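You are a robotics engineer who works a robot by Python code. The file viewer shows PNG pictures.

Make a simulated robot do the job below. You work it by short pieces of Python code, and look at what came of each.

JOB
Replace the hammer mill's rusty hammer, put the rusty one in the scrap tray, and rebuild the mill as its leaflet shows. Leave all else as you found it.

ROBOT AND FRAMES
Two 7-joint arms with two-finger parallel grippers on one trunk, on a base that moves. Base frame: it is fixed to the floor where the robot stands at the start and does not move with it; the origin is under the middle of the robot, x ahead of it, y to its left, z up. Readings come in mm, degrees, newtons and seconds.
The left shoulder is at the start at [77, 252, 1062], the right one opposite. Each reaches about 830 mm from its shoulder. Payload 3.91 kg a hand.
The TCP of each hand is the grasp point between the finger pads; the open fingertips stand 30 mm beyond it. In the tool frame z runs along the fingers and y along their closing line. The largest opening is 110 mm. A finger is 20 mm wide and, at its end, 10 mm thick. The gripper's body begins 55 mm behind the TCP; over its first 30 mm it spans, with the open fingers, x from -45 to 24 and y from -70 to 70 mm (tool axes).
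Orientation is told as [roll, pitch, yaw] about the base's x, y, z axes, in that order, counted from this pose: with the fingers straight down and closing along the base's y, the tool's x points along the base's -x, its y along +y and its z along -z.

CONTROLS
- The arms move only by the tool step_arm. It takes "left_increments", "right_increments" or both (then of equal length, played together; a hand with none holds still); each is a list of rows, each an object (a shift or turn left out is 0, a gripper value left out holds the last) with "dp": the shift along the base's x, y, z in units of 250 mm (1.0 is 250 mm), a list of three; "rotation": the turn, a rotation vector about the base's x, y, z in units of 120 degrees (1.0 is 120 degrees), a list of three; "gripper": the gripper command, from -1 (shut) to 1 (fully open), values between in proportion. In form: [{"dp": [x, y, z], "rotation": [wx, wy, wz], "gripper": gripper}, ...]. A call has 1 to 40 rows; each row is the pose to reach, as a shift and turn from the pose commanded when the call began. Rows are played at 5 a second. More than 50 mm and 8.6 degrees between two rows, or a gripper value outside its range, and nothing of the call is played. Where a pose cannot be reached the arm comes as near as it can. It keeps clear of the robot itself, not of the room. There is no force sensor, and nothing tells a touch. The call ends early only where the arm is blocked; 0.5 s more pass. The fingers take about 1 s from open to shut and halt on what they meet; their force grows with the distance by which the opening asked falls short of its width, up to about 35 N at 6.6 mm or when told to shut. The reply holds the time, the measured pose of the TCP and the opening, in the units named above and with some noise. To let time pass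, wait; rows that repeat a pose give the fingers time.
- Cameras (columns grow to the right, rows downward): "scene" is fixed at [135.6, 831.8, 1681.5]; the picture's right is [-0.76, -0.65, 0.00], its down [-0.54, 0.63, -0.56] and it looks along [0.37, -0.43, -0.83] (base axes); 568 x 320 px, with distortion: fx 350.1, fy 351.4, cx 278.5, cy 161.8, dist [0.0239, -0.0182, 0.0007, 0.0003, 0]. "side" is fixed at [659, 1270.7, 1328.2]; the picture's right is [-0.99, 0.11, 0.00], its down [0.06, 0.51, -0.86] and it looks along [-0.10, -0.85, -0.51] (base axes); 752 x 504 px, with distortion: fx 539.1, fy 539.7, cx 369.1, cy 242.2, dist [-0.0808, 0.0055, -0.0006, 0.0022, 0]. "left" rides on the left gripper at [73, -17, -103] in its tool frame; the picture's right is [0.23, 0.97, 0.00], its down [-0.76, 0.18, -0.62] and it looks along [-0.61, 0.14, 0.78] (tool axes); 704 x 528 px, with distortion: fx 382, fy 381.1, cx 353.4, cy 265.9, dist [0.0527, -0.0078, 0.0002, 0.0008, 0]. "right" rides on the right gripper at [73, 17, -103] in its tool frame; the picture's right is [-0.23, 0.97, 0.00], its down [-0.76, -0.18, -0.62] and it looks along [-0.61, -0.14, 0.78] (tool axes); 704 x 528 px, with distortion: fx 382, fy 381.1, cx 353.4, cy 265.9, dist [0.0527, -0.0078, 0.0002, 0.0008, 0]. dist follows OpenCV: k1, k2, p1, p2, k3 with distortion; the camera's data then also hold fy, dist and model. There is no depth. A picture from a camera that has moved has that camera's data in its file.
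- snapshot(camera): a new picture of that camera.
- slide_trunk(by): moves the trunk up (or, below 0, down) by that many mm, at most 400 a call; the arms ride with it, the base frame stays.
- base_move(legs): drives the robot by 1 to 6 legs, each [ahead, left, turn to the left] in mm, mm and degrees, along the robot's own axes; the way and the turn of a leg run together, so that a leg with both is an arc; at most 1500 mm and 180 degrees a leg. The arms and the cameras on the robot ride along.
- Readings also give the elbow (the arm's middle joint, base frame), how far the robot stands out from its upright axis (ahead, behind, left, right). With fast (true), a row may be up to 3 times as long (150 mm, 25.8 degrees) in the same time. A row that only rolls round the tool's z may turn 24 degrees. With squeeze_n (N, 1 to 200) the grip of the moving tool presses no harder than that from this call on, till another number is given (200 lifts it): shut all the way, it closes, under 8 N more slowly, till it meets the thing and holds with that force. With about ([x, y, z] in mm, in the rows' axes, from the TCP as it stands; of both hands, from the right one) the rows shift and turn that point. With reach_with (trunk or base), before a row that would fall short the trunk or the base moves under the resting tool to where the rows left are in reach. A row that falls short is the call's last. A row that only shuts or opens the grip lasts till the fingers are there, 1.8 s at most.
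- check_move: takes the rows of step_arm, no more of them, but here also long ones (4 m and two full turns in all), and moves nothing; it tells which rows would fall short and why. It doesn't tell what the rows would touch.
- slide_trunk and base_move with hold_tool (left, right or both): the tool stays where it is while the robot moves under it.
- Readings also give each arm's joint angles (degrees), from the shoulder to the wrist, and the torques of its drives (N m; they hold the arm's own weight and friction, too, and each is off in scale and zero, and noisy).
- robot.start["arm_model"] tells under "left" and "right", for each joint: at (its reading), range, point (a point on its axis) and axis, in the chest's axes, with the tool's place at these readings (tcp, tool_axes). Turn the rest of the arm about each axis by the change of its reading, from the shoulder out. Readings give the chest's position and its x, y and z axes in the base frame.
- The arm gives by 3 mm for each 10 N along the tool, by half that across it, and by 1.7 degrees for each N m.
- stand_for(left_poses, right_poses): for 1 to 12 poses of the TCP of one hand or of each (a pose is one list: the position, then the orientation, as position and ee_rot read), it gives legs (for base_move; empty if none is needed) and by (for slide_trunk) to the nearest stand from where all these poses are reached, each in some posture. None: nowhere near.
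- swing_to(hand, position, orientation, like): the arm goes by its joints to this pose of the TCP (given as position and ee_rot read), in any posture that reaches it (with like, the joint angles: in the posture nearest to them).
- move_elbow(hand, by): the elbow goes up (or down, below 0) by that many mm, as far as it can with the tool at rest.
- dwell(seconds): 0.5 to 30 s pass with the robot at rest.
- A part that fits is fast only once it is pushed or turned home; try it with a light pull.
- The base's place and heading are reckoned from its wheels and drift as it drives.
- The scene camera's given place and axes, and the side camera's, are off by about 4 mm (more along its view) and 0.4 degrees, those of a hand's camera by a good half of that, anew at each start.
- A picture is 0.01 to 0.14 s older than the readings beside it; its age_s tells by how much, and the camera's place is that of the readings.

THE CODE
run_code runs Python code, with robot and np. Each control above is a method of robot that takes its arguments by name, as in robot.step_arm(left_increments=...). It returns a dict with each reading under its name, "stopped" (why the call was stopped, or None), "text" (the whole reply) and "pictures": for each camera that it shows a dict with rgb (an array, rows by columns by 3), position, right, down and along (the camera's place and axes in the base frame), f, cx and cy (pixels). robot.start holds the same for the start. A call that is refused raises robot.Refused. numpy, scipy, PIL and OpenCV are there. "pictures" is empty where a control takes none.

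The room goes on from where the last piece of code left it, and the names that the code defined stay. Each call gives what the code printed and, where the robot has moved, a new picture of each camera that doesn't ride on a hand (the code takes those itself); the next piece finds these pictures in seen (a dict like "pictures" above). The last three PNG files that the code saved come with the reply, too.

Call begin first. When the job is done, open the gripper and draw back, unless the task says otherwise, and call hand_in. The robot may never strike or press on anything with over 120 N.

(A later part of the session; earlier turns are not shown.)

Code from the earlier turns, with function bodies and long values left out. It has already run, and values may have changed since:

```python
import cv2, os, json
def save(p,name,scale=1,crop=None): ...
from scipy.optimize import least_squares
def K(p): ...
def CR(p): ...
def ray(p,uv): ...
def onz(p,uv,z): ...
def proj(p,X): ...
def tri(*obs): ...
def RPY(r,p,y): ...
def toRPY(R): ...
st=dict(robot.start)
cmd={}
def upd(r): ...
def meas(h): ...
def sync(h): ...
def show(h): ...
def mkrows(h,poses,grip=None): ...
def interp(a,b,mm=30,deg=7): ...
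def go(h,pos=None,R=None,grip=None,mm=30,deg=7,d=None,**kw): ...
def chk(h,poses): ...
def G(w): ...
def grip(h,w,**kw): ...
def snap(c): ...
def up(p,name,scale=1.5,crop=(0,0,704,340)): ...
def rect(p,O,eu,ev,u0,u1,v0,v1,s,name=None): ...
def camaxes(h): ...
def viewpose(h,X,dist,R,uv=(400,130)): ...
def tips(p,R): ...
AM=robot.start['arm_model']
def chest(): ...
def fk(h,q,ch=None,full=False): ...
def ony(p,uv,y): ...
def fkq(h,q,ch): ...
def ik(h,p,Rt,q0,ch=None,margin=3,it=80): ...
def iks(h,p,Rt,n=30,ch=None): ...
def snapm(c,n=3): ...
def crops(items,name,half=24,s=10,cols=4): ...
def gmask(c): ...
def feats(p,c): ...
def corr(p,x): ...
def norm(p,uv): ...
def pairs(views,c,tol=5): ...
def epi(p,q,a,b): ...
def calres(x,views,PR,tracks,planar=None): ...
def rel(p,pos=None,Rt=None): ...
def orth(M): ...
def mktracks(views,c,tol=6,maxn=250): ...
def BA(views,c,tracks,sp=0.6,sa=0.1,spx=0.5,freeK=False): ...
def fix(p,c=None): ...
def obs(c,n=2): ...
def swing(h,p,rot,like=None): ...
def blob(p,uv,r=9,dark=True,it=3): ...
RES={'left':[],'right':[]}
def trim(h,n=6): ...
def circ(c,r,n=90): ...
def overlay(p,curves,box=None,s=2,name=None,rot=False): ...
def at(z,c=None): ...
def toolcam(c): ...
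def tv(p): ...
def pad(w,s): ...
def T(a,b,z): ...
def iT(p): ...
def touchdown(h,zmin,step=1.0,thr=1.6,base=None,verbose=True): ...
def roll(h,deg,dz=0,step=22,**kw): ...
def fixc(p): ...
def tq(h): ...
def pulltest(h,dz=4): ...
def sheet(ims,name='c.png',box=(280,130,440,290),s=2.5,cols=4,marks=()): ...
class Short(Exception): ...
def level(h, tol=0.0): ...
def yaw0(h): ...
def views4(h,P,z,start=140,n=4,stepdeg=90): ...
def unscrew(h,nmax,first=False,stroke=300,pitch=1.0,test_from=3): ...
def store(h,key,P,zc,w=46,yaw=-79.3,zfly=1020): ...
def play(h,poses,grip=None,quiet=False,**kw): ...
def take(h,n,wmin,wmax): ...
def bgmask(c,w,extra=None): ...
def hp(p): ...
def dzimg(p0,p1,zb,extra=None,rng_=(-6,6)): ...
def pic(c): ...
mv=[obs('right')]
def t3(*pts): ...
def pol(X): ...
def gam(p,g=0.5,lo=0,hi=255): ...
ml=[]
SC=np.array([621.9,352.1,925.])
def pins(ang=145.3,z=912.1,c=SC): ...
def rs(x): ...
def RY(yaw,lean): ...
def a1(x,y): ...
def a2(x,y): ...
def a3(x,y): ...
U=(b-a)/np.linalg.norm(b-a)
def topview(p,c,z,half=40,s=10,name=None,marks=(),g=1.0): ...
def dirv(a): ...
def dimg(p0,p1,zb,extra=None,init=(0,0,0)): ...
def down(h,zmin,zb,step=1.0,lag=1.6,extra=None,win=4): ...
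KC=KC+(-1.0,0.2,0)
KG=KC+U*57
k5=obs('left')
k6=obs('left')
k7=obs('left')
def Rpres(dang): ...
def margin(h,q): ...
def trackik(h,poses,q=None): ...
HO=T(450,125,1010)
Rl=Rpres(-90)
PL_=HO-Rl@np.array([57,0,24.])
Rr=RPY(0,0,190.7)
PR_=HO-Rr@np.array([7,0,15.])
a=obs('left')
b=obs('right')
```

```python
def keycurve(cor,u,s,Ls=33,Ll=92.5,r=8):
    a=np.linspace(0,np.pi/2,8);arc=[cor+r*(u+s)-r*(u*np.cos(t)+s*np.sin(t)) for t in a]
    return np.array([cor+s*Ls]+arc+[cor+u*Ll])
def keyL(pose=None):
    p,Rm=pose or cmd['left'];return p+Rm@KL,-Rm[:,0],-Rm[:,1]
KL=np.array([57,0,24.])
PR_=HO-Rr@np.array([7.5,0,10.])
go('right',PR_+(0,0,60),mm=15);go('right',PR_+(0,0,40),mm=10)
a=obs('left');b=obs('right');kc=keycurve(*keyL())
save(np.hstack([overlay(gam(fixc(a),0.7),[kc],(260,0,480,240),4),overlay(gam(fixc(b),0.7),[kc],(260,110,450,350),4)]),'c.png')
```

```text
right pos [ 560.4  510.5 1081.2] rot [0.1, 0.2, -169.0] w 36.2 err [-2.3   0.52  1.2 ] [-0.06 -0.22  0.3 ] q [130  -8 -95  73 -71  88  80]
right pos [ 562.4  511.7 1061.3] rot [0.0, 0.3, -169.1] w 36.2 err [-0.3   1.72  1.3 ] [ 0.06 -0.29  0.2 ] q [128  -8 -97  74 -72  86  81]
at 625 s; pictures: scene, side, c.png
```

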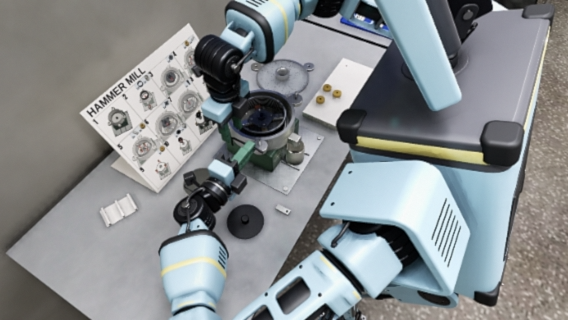

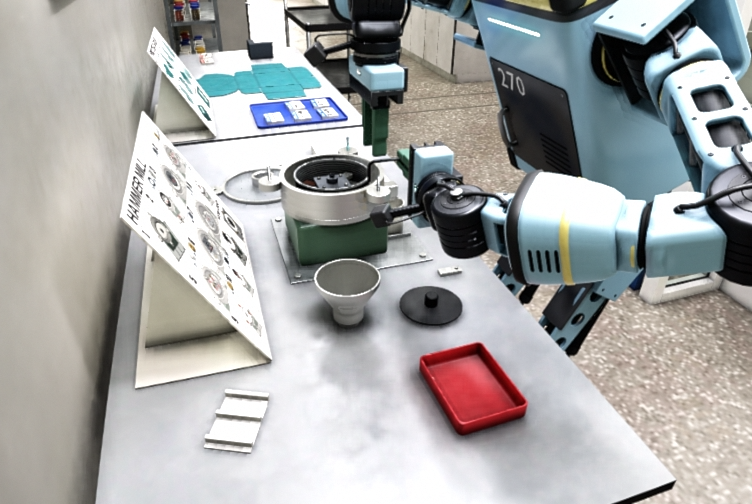

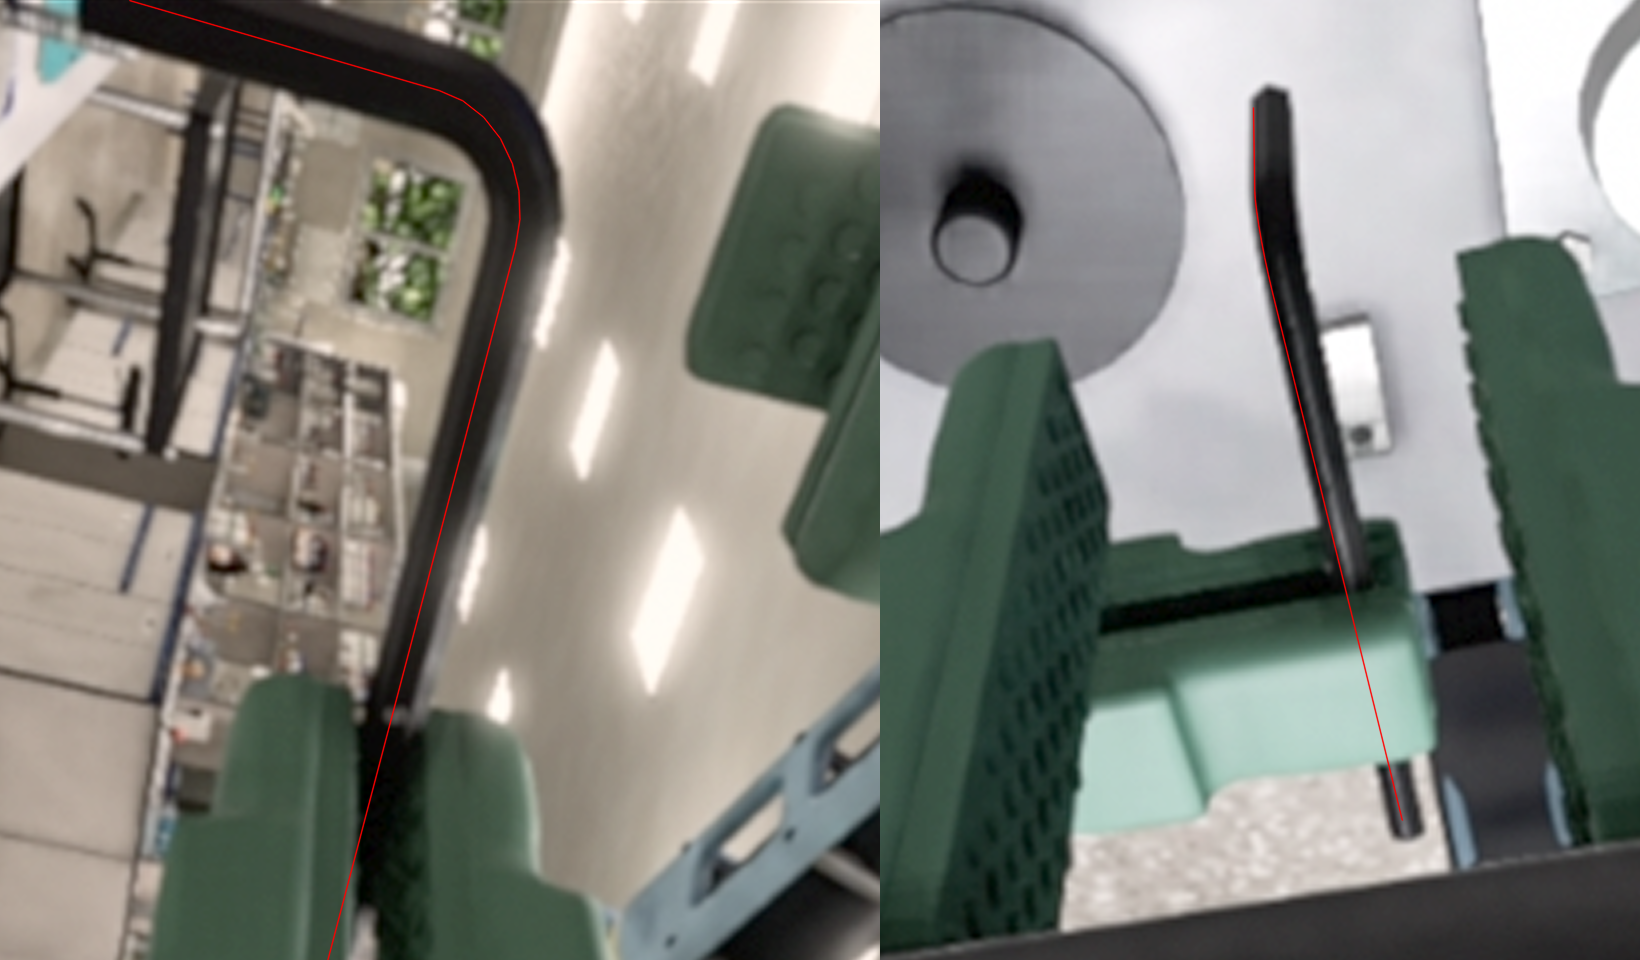

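```python
PR_=PR_+Rr@np.array([0,1.9,0]);Rr=RPY(0,0,190.7)
go('right',PR_+(0,0,25),grip=G(22),mm=5);go('right',PR_,mm=5)
a=obs('left');b=obs('right')
save(np.hstack([overlay(gam(fixc(a),0.7),[kc],(260,0,480,240),4),overlay(gam(fixc(b),0.7),[kc],(260,110,450,350),4)]),'c.png')
save(snap('side'),'s.png',7,(330,70,490,210))
```

```text
right pos [ 562.8  508.8 1046.2] rot [0.0, 0.2, -169.1] w 23.0 err [-0.25  0.68  1.2 ] [ 0.04 -0.2   0.2 ] q [127  -8 -98  75 -74  85  81]
right pos [ 562.9  507.6 1021. ] rot [0.0, 0.3, -169.1] w 22.0 err [-0.15 -0.52  1.  ] [ 0.06 -0.29  0.2 ] q [125  -8 -99  76 -75  82  82]
at 629 s; pictures: scene, side, c.png, s.png
```

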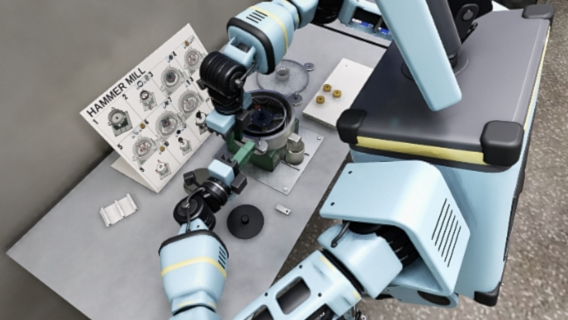

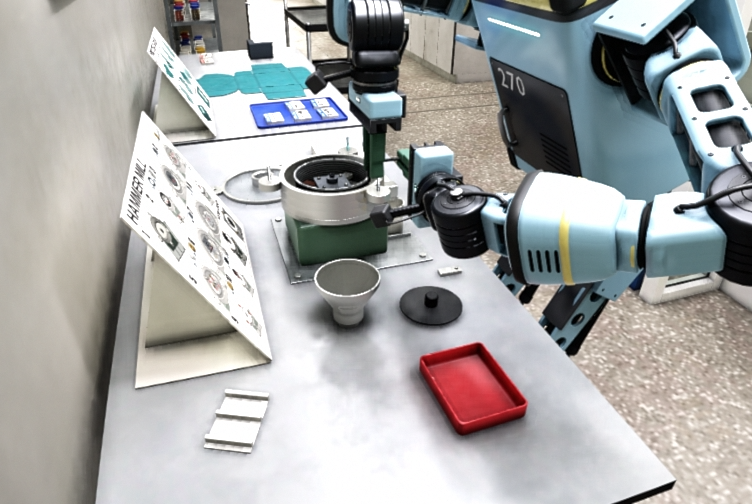

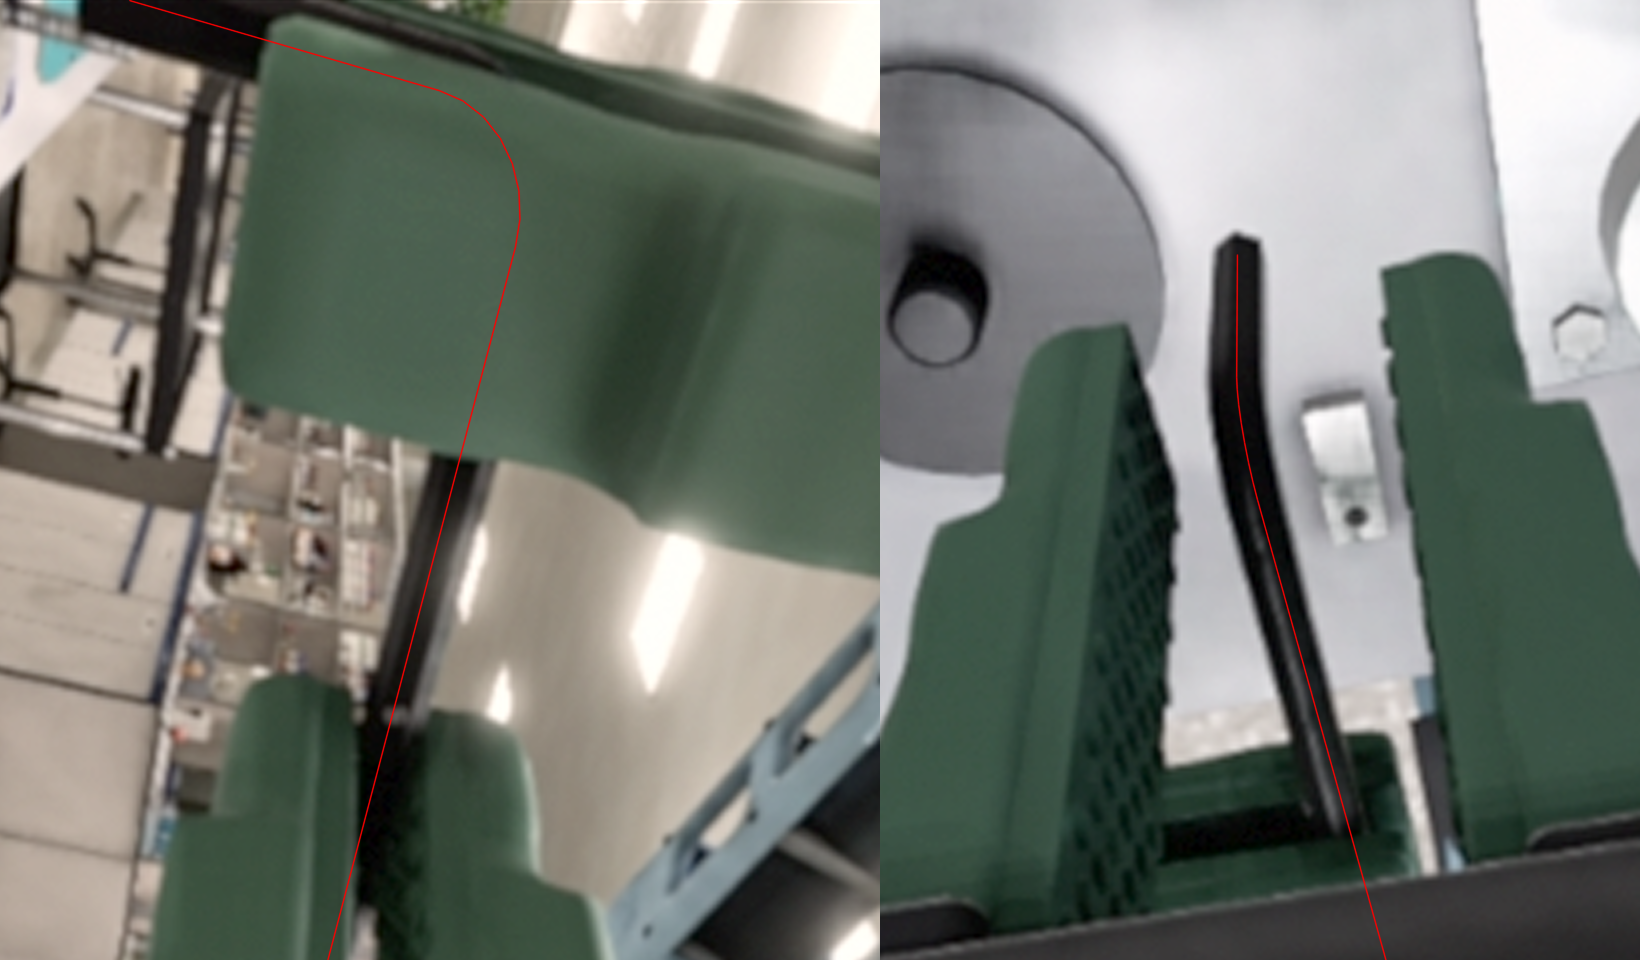

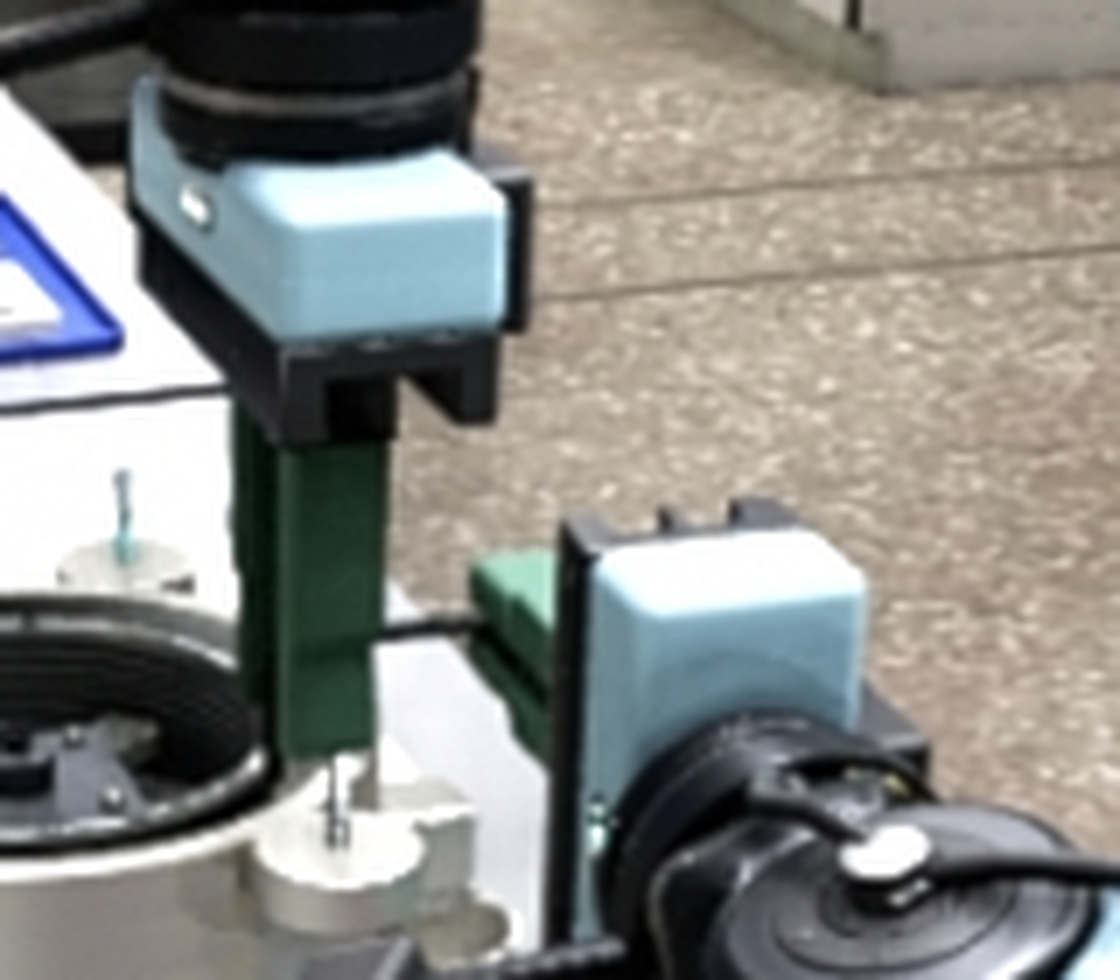

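```python
PR_=PR_-Rr@np.array([0,1.7,0]);go('right',PR_);b0=obs('right')
take('right',200,2,7);HO_R=cmd['right'];HO_L=cmd['left'];a1_=obs('left');b1=obs('right')
grip('left',30);a2_=obs('left');b2=obs('right')
save(np.hstack([overlay(gam(tv(b),0.7),[keycurve(np.array([7.5,0,10.]),np.array([-1.,0,0]),np.array([0,0,1.]))],(300,140,420,350),4) for b in (b0,b1,b2)]),'c.png')
save(np.hstack([gam(a,0.7)['rgb'][:260,240:480] for a in (a1_,a2_)]),'l.png',3)
```

```text
right pos [ 562.6  509.4 1021.5] rot [0.0, 0.3, -169.1] w 22.0 err [-0.13 -0.39  1.5 ] [ 0.06 -0.29  0.2 ] q [125  -8 -99  76 -75  82  82]
grip 4.4
left pos [ 509.4  523.4 1010.5] rot [90.2, -0.1, -169.2] w 29.6 err [-0.2  -0.98  0.5 ] [-0.22  0.06  0.1 ] q [ 73  67 -74 116  -9  42 -18]
at 634 s; pictures: scene, side, c.png, l.png
```

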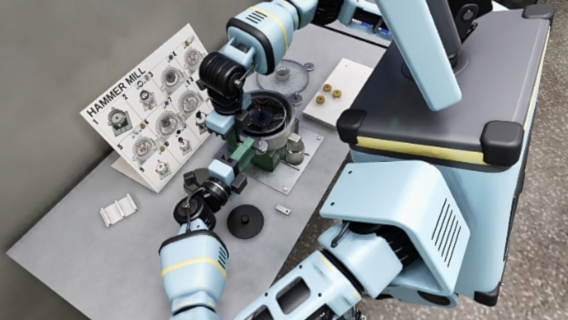

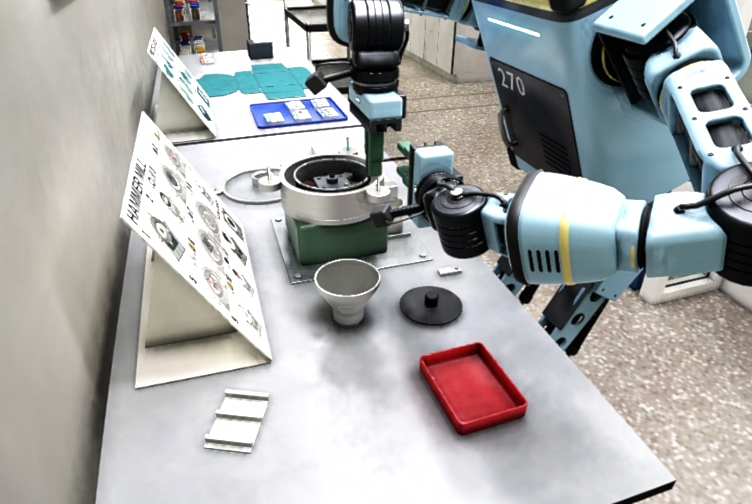

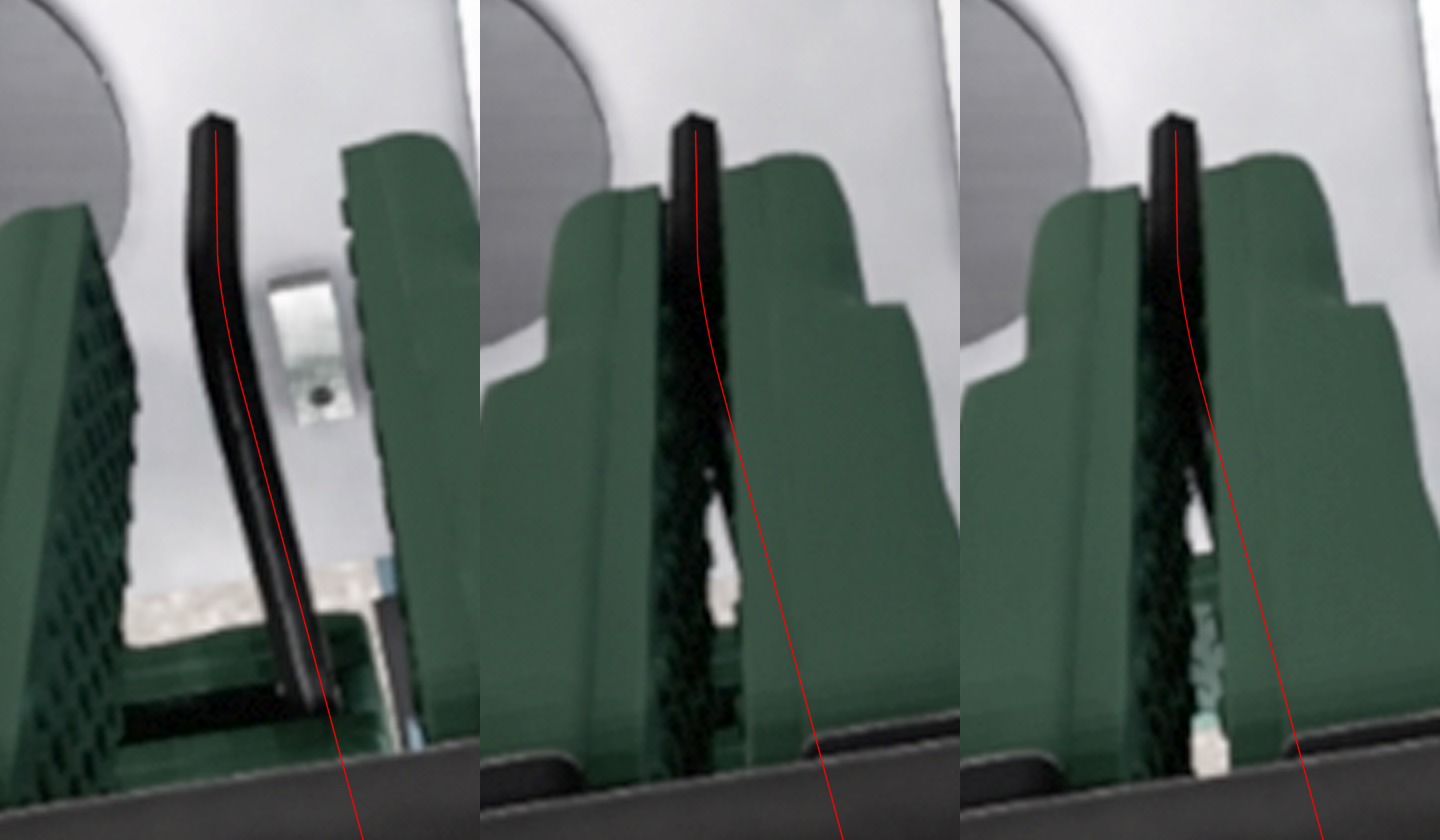

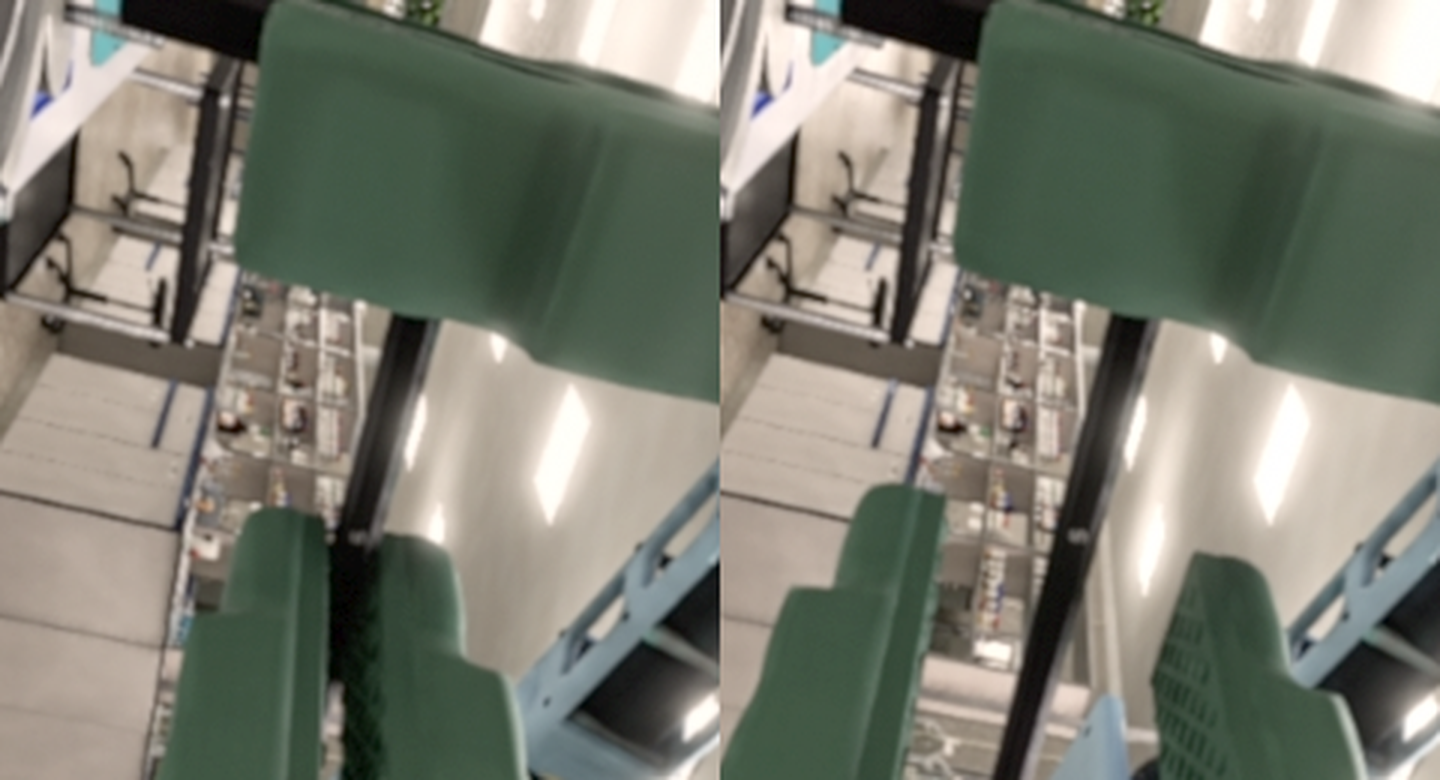

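```python
da,db=dirv(10.7),dirv(100.7)
go('left',d=db*40,mm=8);go('left',d=da*40+(0,0,-15),grip=1,mm=10)
a=obs('left');b=obs('right');pr,Rq=cmd['right']
KTIP=np.array([7.5,0,43.])
kc=keycurve(pr+Rq@np.array([7.5,0,10.]),-Rq[:,0],Rq[:,2])
overlay(gam(fixc(a),0.7),[kc,pad(4.4+20,-1)@Rq.T+pr,pad(4.4,-1)@Rq.T+pr],(310,40,480,240),6,'c.png');
```

```text
left pos [ 503.3  561.7 1011.6] rot [90.2, -0.1, -169.1] w 29.6 err [ 1.12 -1.98  1.6 ] [-0.22  0.06  0.2 ] q [ 72  71 -72 114  -7  48 -19]
left pos [540.8 570.  997. ] rot [90.3, -0.1, -169.2] w 110.1 err [-0.68 -1.11  2.  ] [-0.31  0.04  0.1 ] q [ 73  65 -72 104  -9  52 -18]
at 638 s; pictures: scene, side, c.png
```

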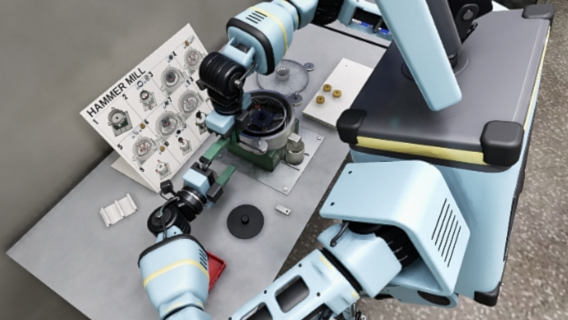

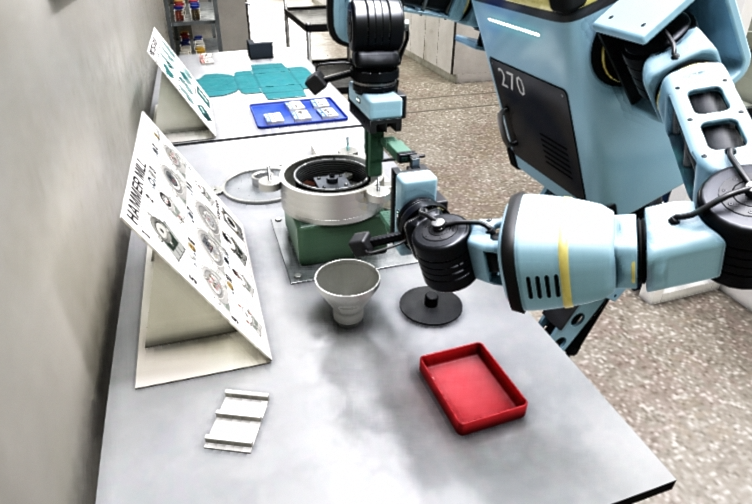

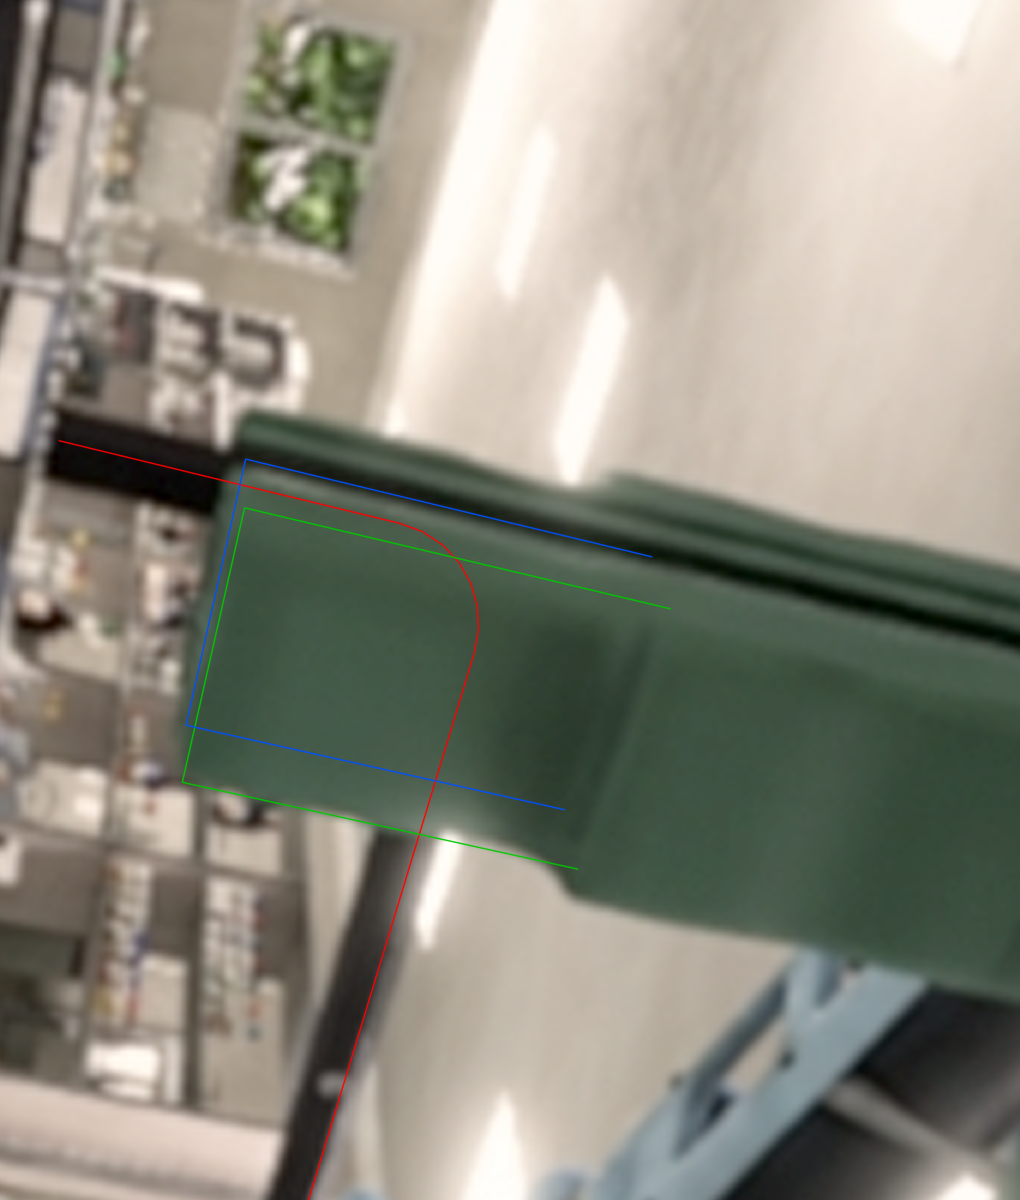

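```python
def kpose(tip,yaw): Rm=RPY(0,0,yaw);return np.array(tip,float)-Rm@KTIP,Rm
KS={}
def kgo(tip=None,yaw=None,d=None,mm=10,deg=8.3,quiet=True):
    t0,y0=KS['tip'],KS['yaw'];t1=t0 if tip is None else np.array(tip,float);y1=y0 if yaw is None else yaw
    if d is not None: t1=t1+np.array(d,float)
    n=int(max(1,np.ceil(np.linalg.norm(t1-t0)/mm),np.ceil(abs(y1-y0)/deg)))
    poses=[kpose(t0+(t1-t0)*s,y0+(y1-y0)*s) for s in np.arange(1,n+1)/n]
    k=min(40,max(1,int(170/max(1e-6,abs(y1-y0))*n)))
    for i in range(0,n,k): play('right',poses[i:i+k],quiet=quiet or i+k<n)
    KS['tip'],KS['yaw']=t1,y1
grip('left',30)
KS.update(tip=cmd['right'][0]+cmd['right'][1]@KTIP,yaw=-169.3)
kgo(d=(0,0,20));kgo(at(995,SC),mm=20);kgo(at(960,SC),-235,quiet=False);kgo(at(940,SC));kgo(at(934,SC),mm=3,quiet=False)
print(np.array(RES['right'][-6:]))
b=obs('right');h1=b;kgo(at(928,SC),mm=3);b2=obs('right')
cv=[circ(SC,5),circ(at(919.5,SC),11),circ(SC,3)]
save(np.hstack([overlay(gam(fixc(p),0.6,0,200),cv,(320,125,390,195),10) for p in (b,b2)]),'c.png')
```

```text
left pos [540.6 569.9 997.1] rot [90.3, -0.1, -169.2] w 29.7 err [-0.88 -1.21  2.1 ] [-0.31  0.04  0.1 ] q [ 73  65 -72 104  -9  52 -18]
right pos [ 617.4  358.3 1003.7] rot [0.3, -0.1, 125.1] w 4.4 err [-0.2   0.06  0.7 ] [-0.09  0.3   0.1 ] q [ 129   17 -108   97  -75   76  142]
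right pos [617.9 357.4 977.9] rot [0.3, 0.1, 125.2] w 4.4 err [ 0.3  -0.84  0.9 ] [-0.25  0.19  0.2 ] q [ 127   16 -110   97  -77   73  142]
[[-0.23 -0.39  1.4  -0.16 -0.23  0.3 ]
 [-1.03 -0.69  0.7  -0.18 -0.14  0.4 ]
 [-0.53 -0.41  0.9  -0.22  0.06  0.4 ]
 [-0.2   0.06  0.7  -0.09  0.3   0.1 ]
 [-0.8   0.16  0.5  -0.25  0.19  0.2 ]
 [ 0.3  -0.84  0.9  -0.25  0.19  0.2 ]]
at 650 s; pictures: scene, side, c.png
```

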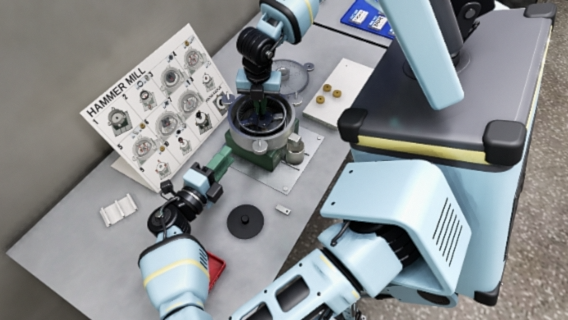

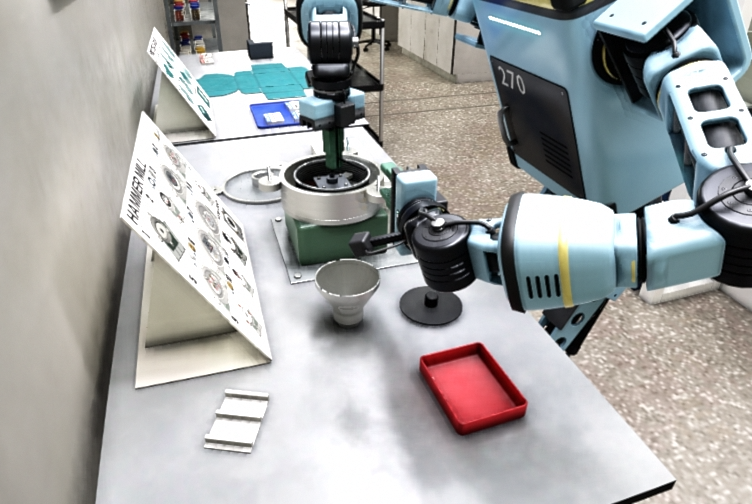

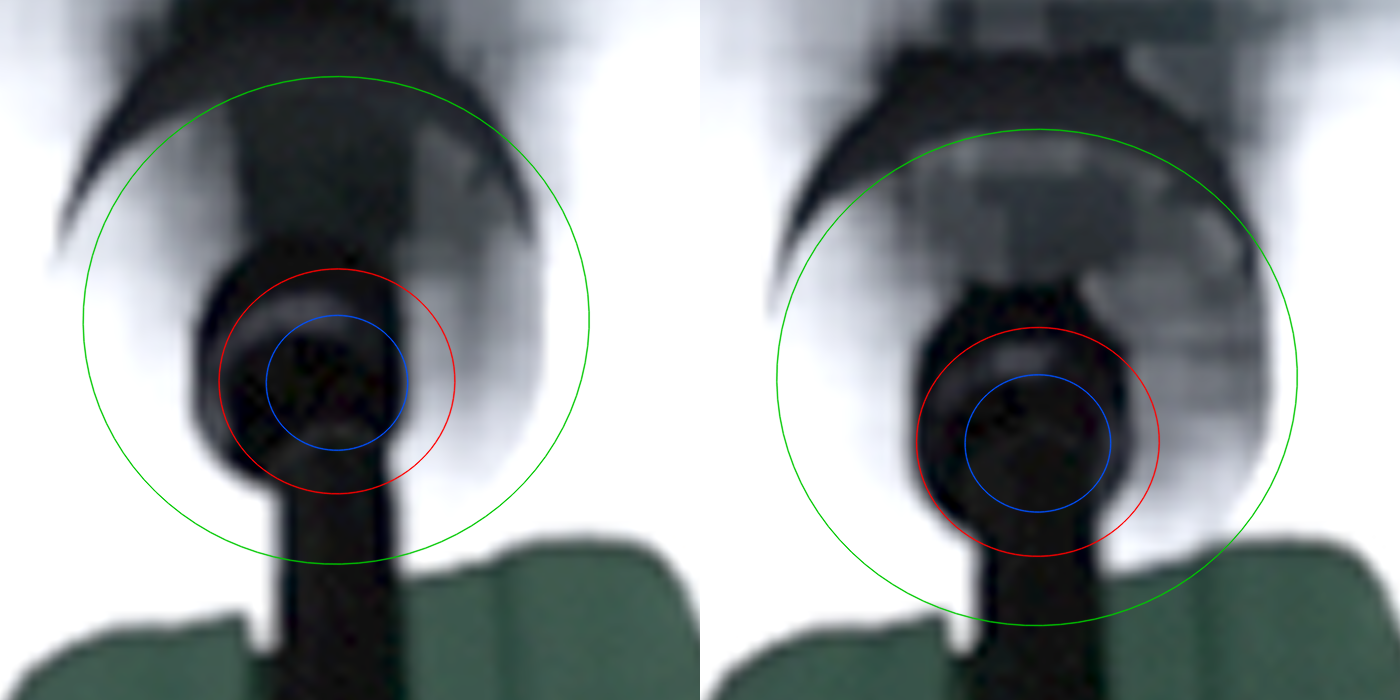

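```python
im=[topview(fixc(mv[0]),SC,930,105,3.5,None,[circ(SC,r) for r in(70,90)]),topview(fixc(mv[2]),SC,930,105,3.5,None,[circ(SC,r) for r in(70,90)])]
save(np.hstack(im),'c.png')
def radial(p,z,r0,r1,a0,a1):
    rr=np.arange(r0,r1,0.1);aa=np.radians(np.arange(a0,a1,1.));g=cv2.cvtColor(p['rgb'],cv2.COLOR_RGB2GRAY).astype(np.float32)
    X=np.stack([SC[0]+rr[:,None]*np.cos(aa),SC[1]+rr[:,None]*np.sin(aa),z+0*rr[:,None]*aa],-1);uv=proj(p,X.reshape(-1,3)).reshape(len(rr),len(aa),2).astype(np.float32)
    v=cv2.remap(g,uv[...,0],uv[...,1],cv2.INTER_CUBIC).mean(1);d=np.gradient(v)
    from scipy.signal import find_peaks
    k,_=find_peaks(np.abs(d),height=1.5,distance=5);return [(round(float(rr[i]),1),round(float(d[i]),1)) for i in k]
for p in mv:
    y=toRPY(p['cmd'][1])[2]
    for off in (0,90,-90,135): print(round(y),off,radial(fixc(p),930,60,102,y+off-8,y+off+8))
```

```text
-79 0 [(63.8, 1.6), (67.6, 12.7), (71.3, -13.3), (89.5, 13.1), (92.2, -12.5)]
-79 90 [(64.5, 1.8), (89.3, 3.5), (95.7, 2.8), (98.6, 2.8), (99.4, -2.2), (100.3, 1.9), (101.3, -1.6)]
-79 -90 [(66.2, 1.6), (68.4, 9.0), (71.9, -8.4), (90.0, 15.7), (99.4, -6.3)]
-79 135 [(64.0, -8.3), (67.6, 12.7), (70.0, -4.9), (70.5, -4.8), (71.2, -11.1), (72.4, -2.4), (73.1, -3.2), (73.8, -3.3), (74.5, -1.9), (75.4, -1.8), (76.2, -2.0), (77.1, -2.1), (78.0, -1.9), (79.0, -2.0), (80.0, -3.8)]
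-169 0 [(62.0, 1.9), (62.6, 2.6), (66.7, 10.7), (70.4, -12.5), (88.9, 7.3), (91.5, -7.6)]
-169 90 [(65.9, 1.6), (67.8, 3.9), (70.8, -4.5), (88.8, 15.9), (97.9, -5.2), (98.7, 2.3)]
-169 -90 [(67.9, 9.5), (71.7, -8.2), (89.6, 16.2), (99.1, -14.1)]
-169 135 [(67.8, 5.4), (71.6, -10.8), (79.5, -1.7)]
11 0 [(60.5, -1.6), (61.9, 2.0), (62.6, 1.8), (63.2, 1.7), (67.1, 4.7), (70.6, -6.6), (89.2, 6.0), (92.1, -6.2)]
11 90 [(67.5, 12.1), (71.1, -11.6), (88.2, -1.6), (88.9, 26.2), (98.2, -13.0)]
11 -90 [(88.9, 1.9), (97.9, 2.2), (100.9, 2.0)]
11 135 [(60.4, -1.6), (61.6, -2.3), (62.5, -4.5), (63.7, -6.4), (66.1, 1.6), (67.0, 2.5), (68.0, 37.0), (69.7, -6.1), (70.2, -6.2), (70.8, -6.0), (71.4, -7.0), (72.1, -5.9), (72.8, -8.6), (73.5, -11.2), (74.2, -9.6), (75.0, -2.8), (75.8, -1.6), (76.8, -2.0)]
at 650 s; pictures: c.png
```

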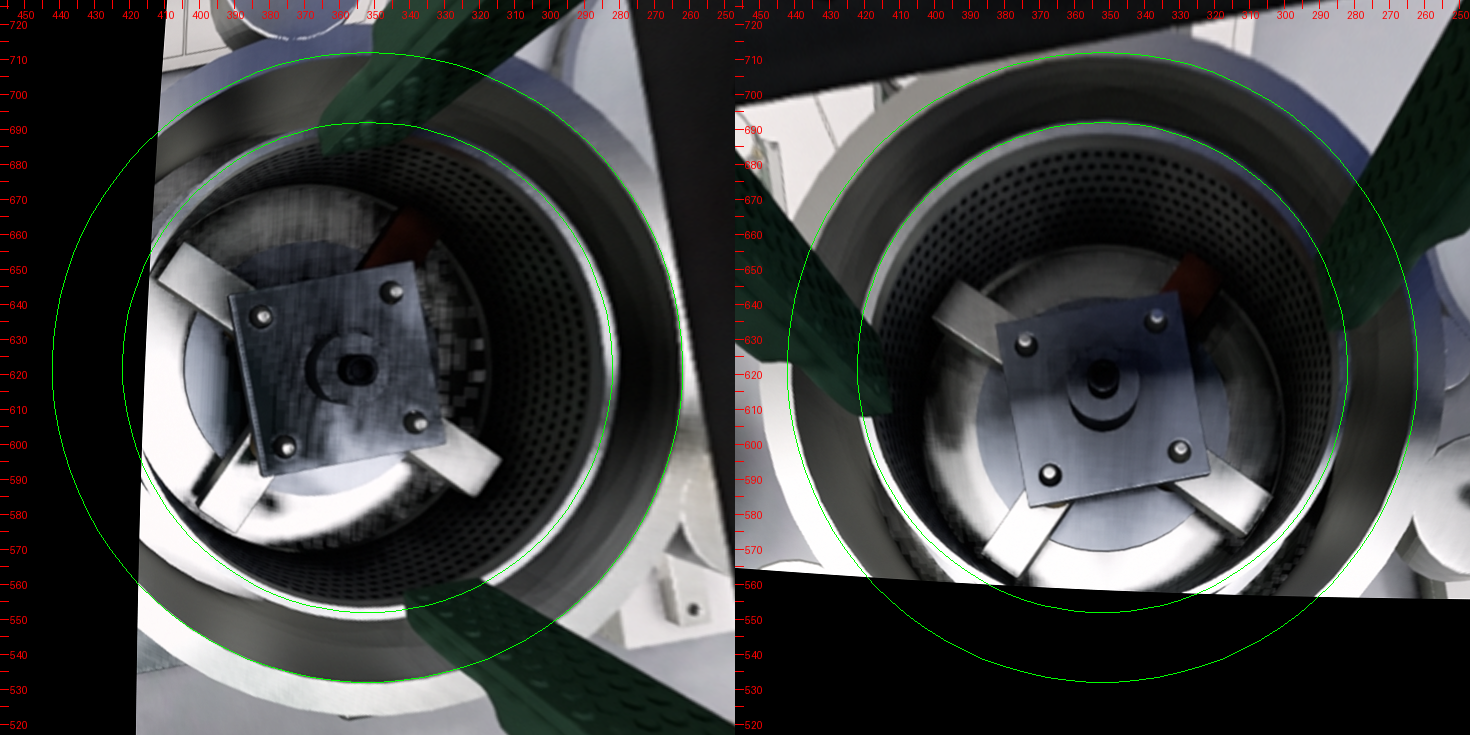

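```python
RINGS=[[67.7,930,1],[71.2,930,-1],[89.2,930,1],[98.5,930,-1]]
def edgepts(p,q,t,win=4,extra=None):
    g=cv2.GaussianBlur(np.sqrt(cv2.cvtColor(p['rgb'],cv2.COLOR_RGB2GRAY).astype(np.float32)),(0,0),0.7);m=bgmask(p['cam'],p['w'],extra);out=[]
    aa=np.radians(np.arange(0,360,2.));er=np.c_[np.cos(aa),np.sin(aa),0*aa];ss=np.arange(-win,win+.01,0.25)
    for k,(r,z,pol_) in enumerate(RINGS):
        X=at(z,SC)+r*er-t;uv=proj(q,X);n=proj(q,X+er*0.1)-uv;tg=proj(q,X+np.c_[-er[:,1],er[:,0],0*aa]*0.1)-uv
        nn=np.c_[tg[:,1],-tg[:,0]];nn/=np.linalg.norm(nn,axis=1)[:,None];nn*=np.sign((nn*n).sum(1))[:,None]
        ok=(uv[:,0]>6)&(uv[:,0]<697)&(uv[:,1]>6)&(uv[:,1]<520);idx=np.nonzero(ok)[0];idx=idx[m[uv[idx,1].astype(int),uv[idx,0].astype(int)]>0]
        if len(idx)==0: continue
        S=(uv[idx,None,:]+ss[None,:,None]*nn[idx,None,:]).astype(np.float32);v=cv2.remap(g,S[...,0],S[...,1],cv2.INTER_CUBIC);d=np.gradient(v,axis=1)*4*pol_
        j=d.argmax(1);gd=(d.max(1)>0.7)&(j>0)&(j<len(ss)-1)
        for i,jj in zip(np.nonzero(gd)[0],j[gd]): out.append((k,er[idx[i]],S[i,jj],nn[idx[i]]))
    return np.array([o[0] for o in out]),np.array([o[1] for o in out]),np.array([o[2] for o in out]),np.array([o[3] for o in out])
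def eres(q,E,t,rings):
    k,er,uv,nn=E;rg=np.array(rings);X=np.c_[SC[:2]+rg[k,0][:,None]*er[:,:2],rg[k,1]]-t;return ((proj(q,X)-uv)*nn).sum(1)
def locate(p,full=False,t0=(0,0,0)):
    # true hand place minus commanded, from the mill's rims
    q=fixc(p);t=np.array(t0,float)
    for win in(7,3):
        E=edgepts(p,q,t,win);s=least_squares(lambda t:eres(q,E,t,RINGS),t,loss='cauchy',f_scale=0.6);t=s.x
    return (t,E,q,np.median(np.abs(s.fun))) if full else t
VV=mv+[h1,b2]
for it in range(2):
    Ls=[locate(p,True) for p in VV]
    def rs(x):
        rings=[[x[i],x[4+i//2],0] for i in range(4)];return np.r_[np.concatenate([eres(q,E,x[6+3*i:9+3*i],rings) for i,(t,E,q,_) in enumerate(Ls)]),(x[6:].reshape(-1,3)-[[0,0,0]]*3*1 if False else x[6:].reshape(-1,3)-np.array([[0,0,0]]*3+[[0,0,0.8]]*2)).ravel()*0.5]
    s=least_squares(rs,np.r_[[r[0] for r in RINGS],RINGS[0][1],RINGS[2][1],np.concatenate([l[0] for l in Ls])],loss='cauchy',f_scale=0.6)
    RINGS=[[s.x[i],s.x[4+i//2],RINGS[i][2]] for i in range(4)]
print(np.array(RINGS))
for p in VV+ml:
    t,E,q,e=locate(p,True);print(t,len(E[0]),round(e,2),'screw px',proj(q,SC-t))
```

```text
[[ 68.07 928.84   1.  ]
 [ 71.7  928.84  -1.  ]
 [ 89.01 930.04   1.  ]
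 [ 98.25 930.04  -1.  ]]
[ 0.45 -0.3  -0.94] 71 0.22 screw px [355.76 181.53]
[-0.48 -0.47 -0.37] 74 0.31 screw px [356.27 181.44]
[-0.12 -0.    0.11] 62 0.26 screw px [357.8  180.74]
[-1.3  -1.31  1.16] 271 0.24 screw px [349.66 163.82]
[-0.67 -0.63  1.38] 293 0.25 screw px [351.66 168.72]
[ 0.06 -1.63  2.85] 56 0.32 screw px [355.15 168.71]
[-0.55 -1.31  2.58] 52 0.31 screw px [352.54 174.15]
[-0.02 -1.15  1.94] 57 0.25 screw px [349.38 173.42]
[ 0.71 -0.05  1.89] 38 0.43 screw px [349.43 172.38]
at 650 s; pictures: none, as the robot has not moved
```

```python
KEX=[[x,y,z] for x in(-10,14) for y in(-5,5) for z in(0,46)]
TL_={'t':np.zeros(3)}
def ktrue():
    p=pic('right');t=locate(p,t0=TL_['t']);TL_['t']=t;return KS['tip']+t,p
def kservo(target,tol=0.3,n=6,zfix=False):
    for i in range(n):
        x,p=ktrue();e=np.array(target)-x
        if zfix: e[2]=0
        if np.linalg.norm(e[:2])<tol and abs(e[2])<0.8: break
        kgo(d=e*0.8)
    print('servo',i,x,'cmd',KS['tip']);return x
SO=np.array([621.75,352.0,925.])
kservo(at(927.5,SO))
for i in range(5):
    kgo(d=(0,0,-1));x,p=ktrue();print(KS['tip'],x,st['right_width'])
ims=[p]
```

```text
servo 2 [622.03 352.07 927.69] cmd [622.13 352.56 925.63]
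[622.13 352.56 924.63] [622.08 352.09 926.39] 4.4
[622.13 352.56 923.63] [622.05 352.11 925.2 ] 4.4
[622.13 352.56 922.63] [622.06 352.06 924.59] 4.4
[622.13 352.56 921.63] [621.85 352.18 923.91] 4.4
[622.13 352.56 920.63] [621.77 352.16 923.8 ] 4.4
at 653 s; pictures: scene, side
```

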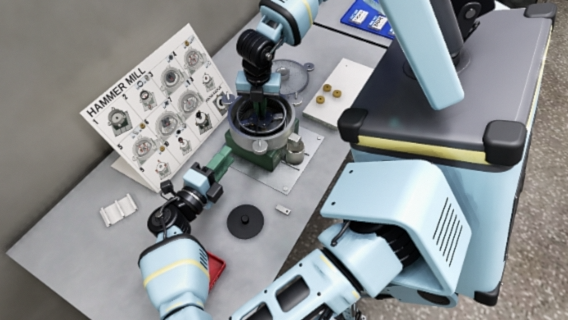

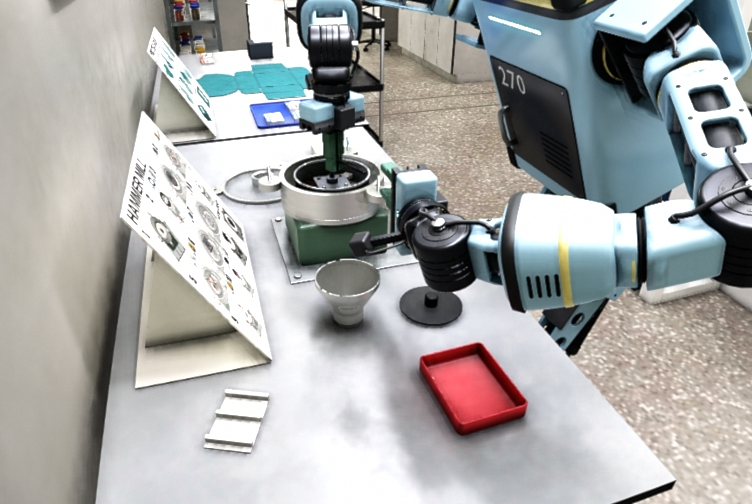

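```python
def kturn(dyaw,n,dz=0,tmax=0.8,show_=True):
    for i in range(n):
        kgo(yaw=KS['yaw']+dyaw,d=(0,0,dz));x,p=ktrue()
        if show_: print(round(KS['yaw'],1),round(KS['tip'][2],1),x,'t7',tq('right'),'w',st['right_width'],'yawerr',RES['right'][-1][5].round(1))
        if abs(tq('right'))>tmax or st['right_width']>5.6: print('stop');break
    return p
kgo(d=(0,0,-0.7))
p=kturn(5,13,tmax=0.5);ims.append(p)
sheet([gam(p,0.6) for p in ims],box=(310,130,400,230),s=7)
```

```text
-230 919.9 [621.97 352.19 921.29] t7 -0.03 w 4.4 yawerr 0.3
-225 919.9 [621.99 352.23 921.37] t7 0.01 w 4.4 yawerr 0.1
-220 919.9 [621.92 352.15 921.39] t7 -0.16 w 4.4 yawerr -0.0
-215 919.9 [621.91 352.2  921.42] t7 -0.15 w 4.4 yawerr 0.1
-210 919.9 [621.89 352.12 921.39] t7 -0.18 w 4.4 yawerr 0.4
-205 919.9 [621.96 352.11 921.4 ] t7 -0.15 w 4.4 yawerr 0.2
-200 919.9 [622.03 352.15 921.37] t7 -0.03 w 4.4 yawerr 0.3
-195 919.9 [621.89 352.26 921.4 ] t7 0.01 w 4.4 yawerr 0.2
-190 919.9 [621.91 352.08 921.36] t7 -0.08 w 4.4 yawerr 0.3
-185 919.9 [621.96 352.22 921.38] t7 0.0 w 4.4 yawerr 0.1
-180 919.9 [621.86 352.34 921.43] t7 -0.05 w 4.4 yawerr 0.2
-175 919.9 [621.85 352.16 921.46] t7 -0.08 w 4.4 yawerr 0.4
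-170 919.9 [621.82 352.01 921.46] t7 -0.06 w 4.4 yawerr -0.0
at 661 s; pictures: scene, side, c.png
```

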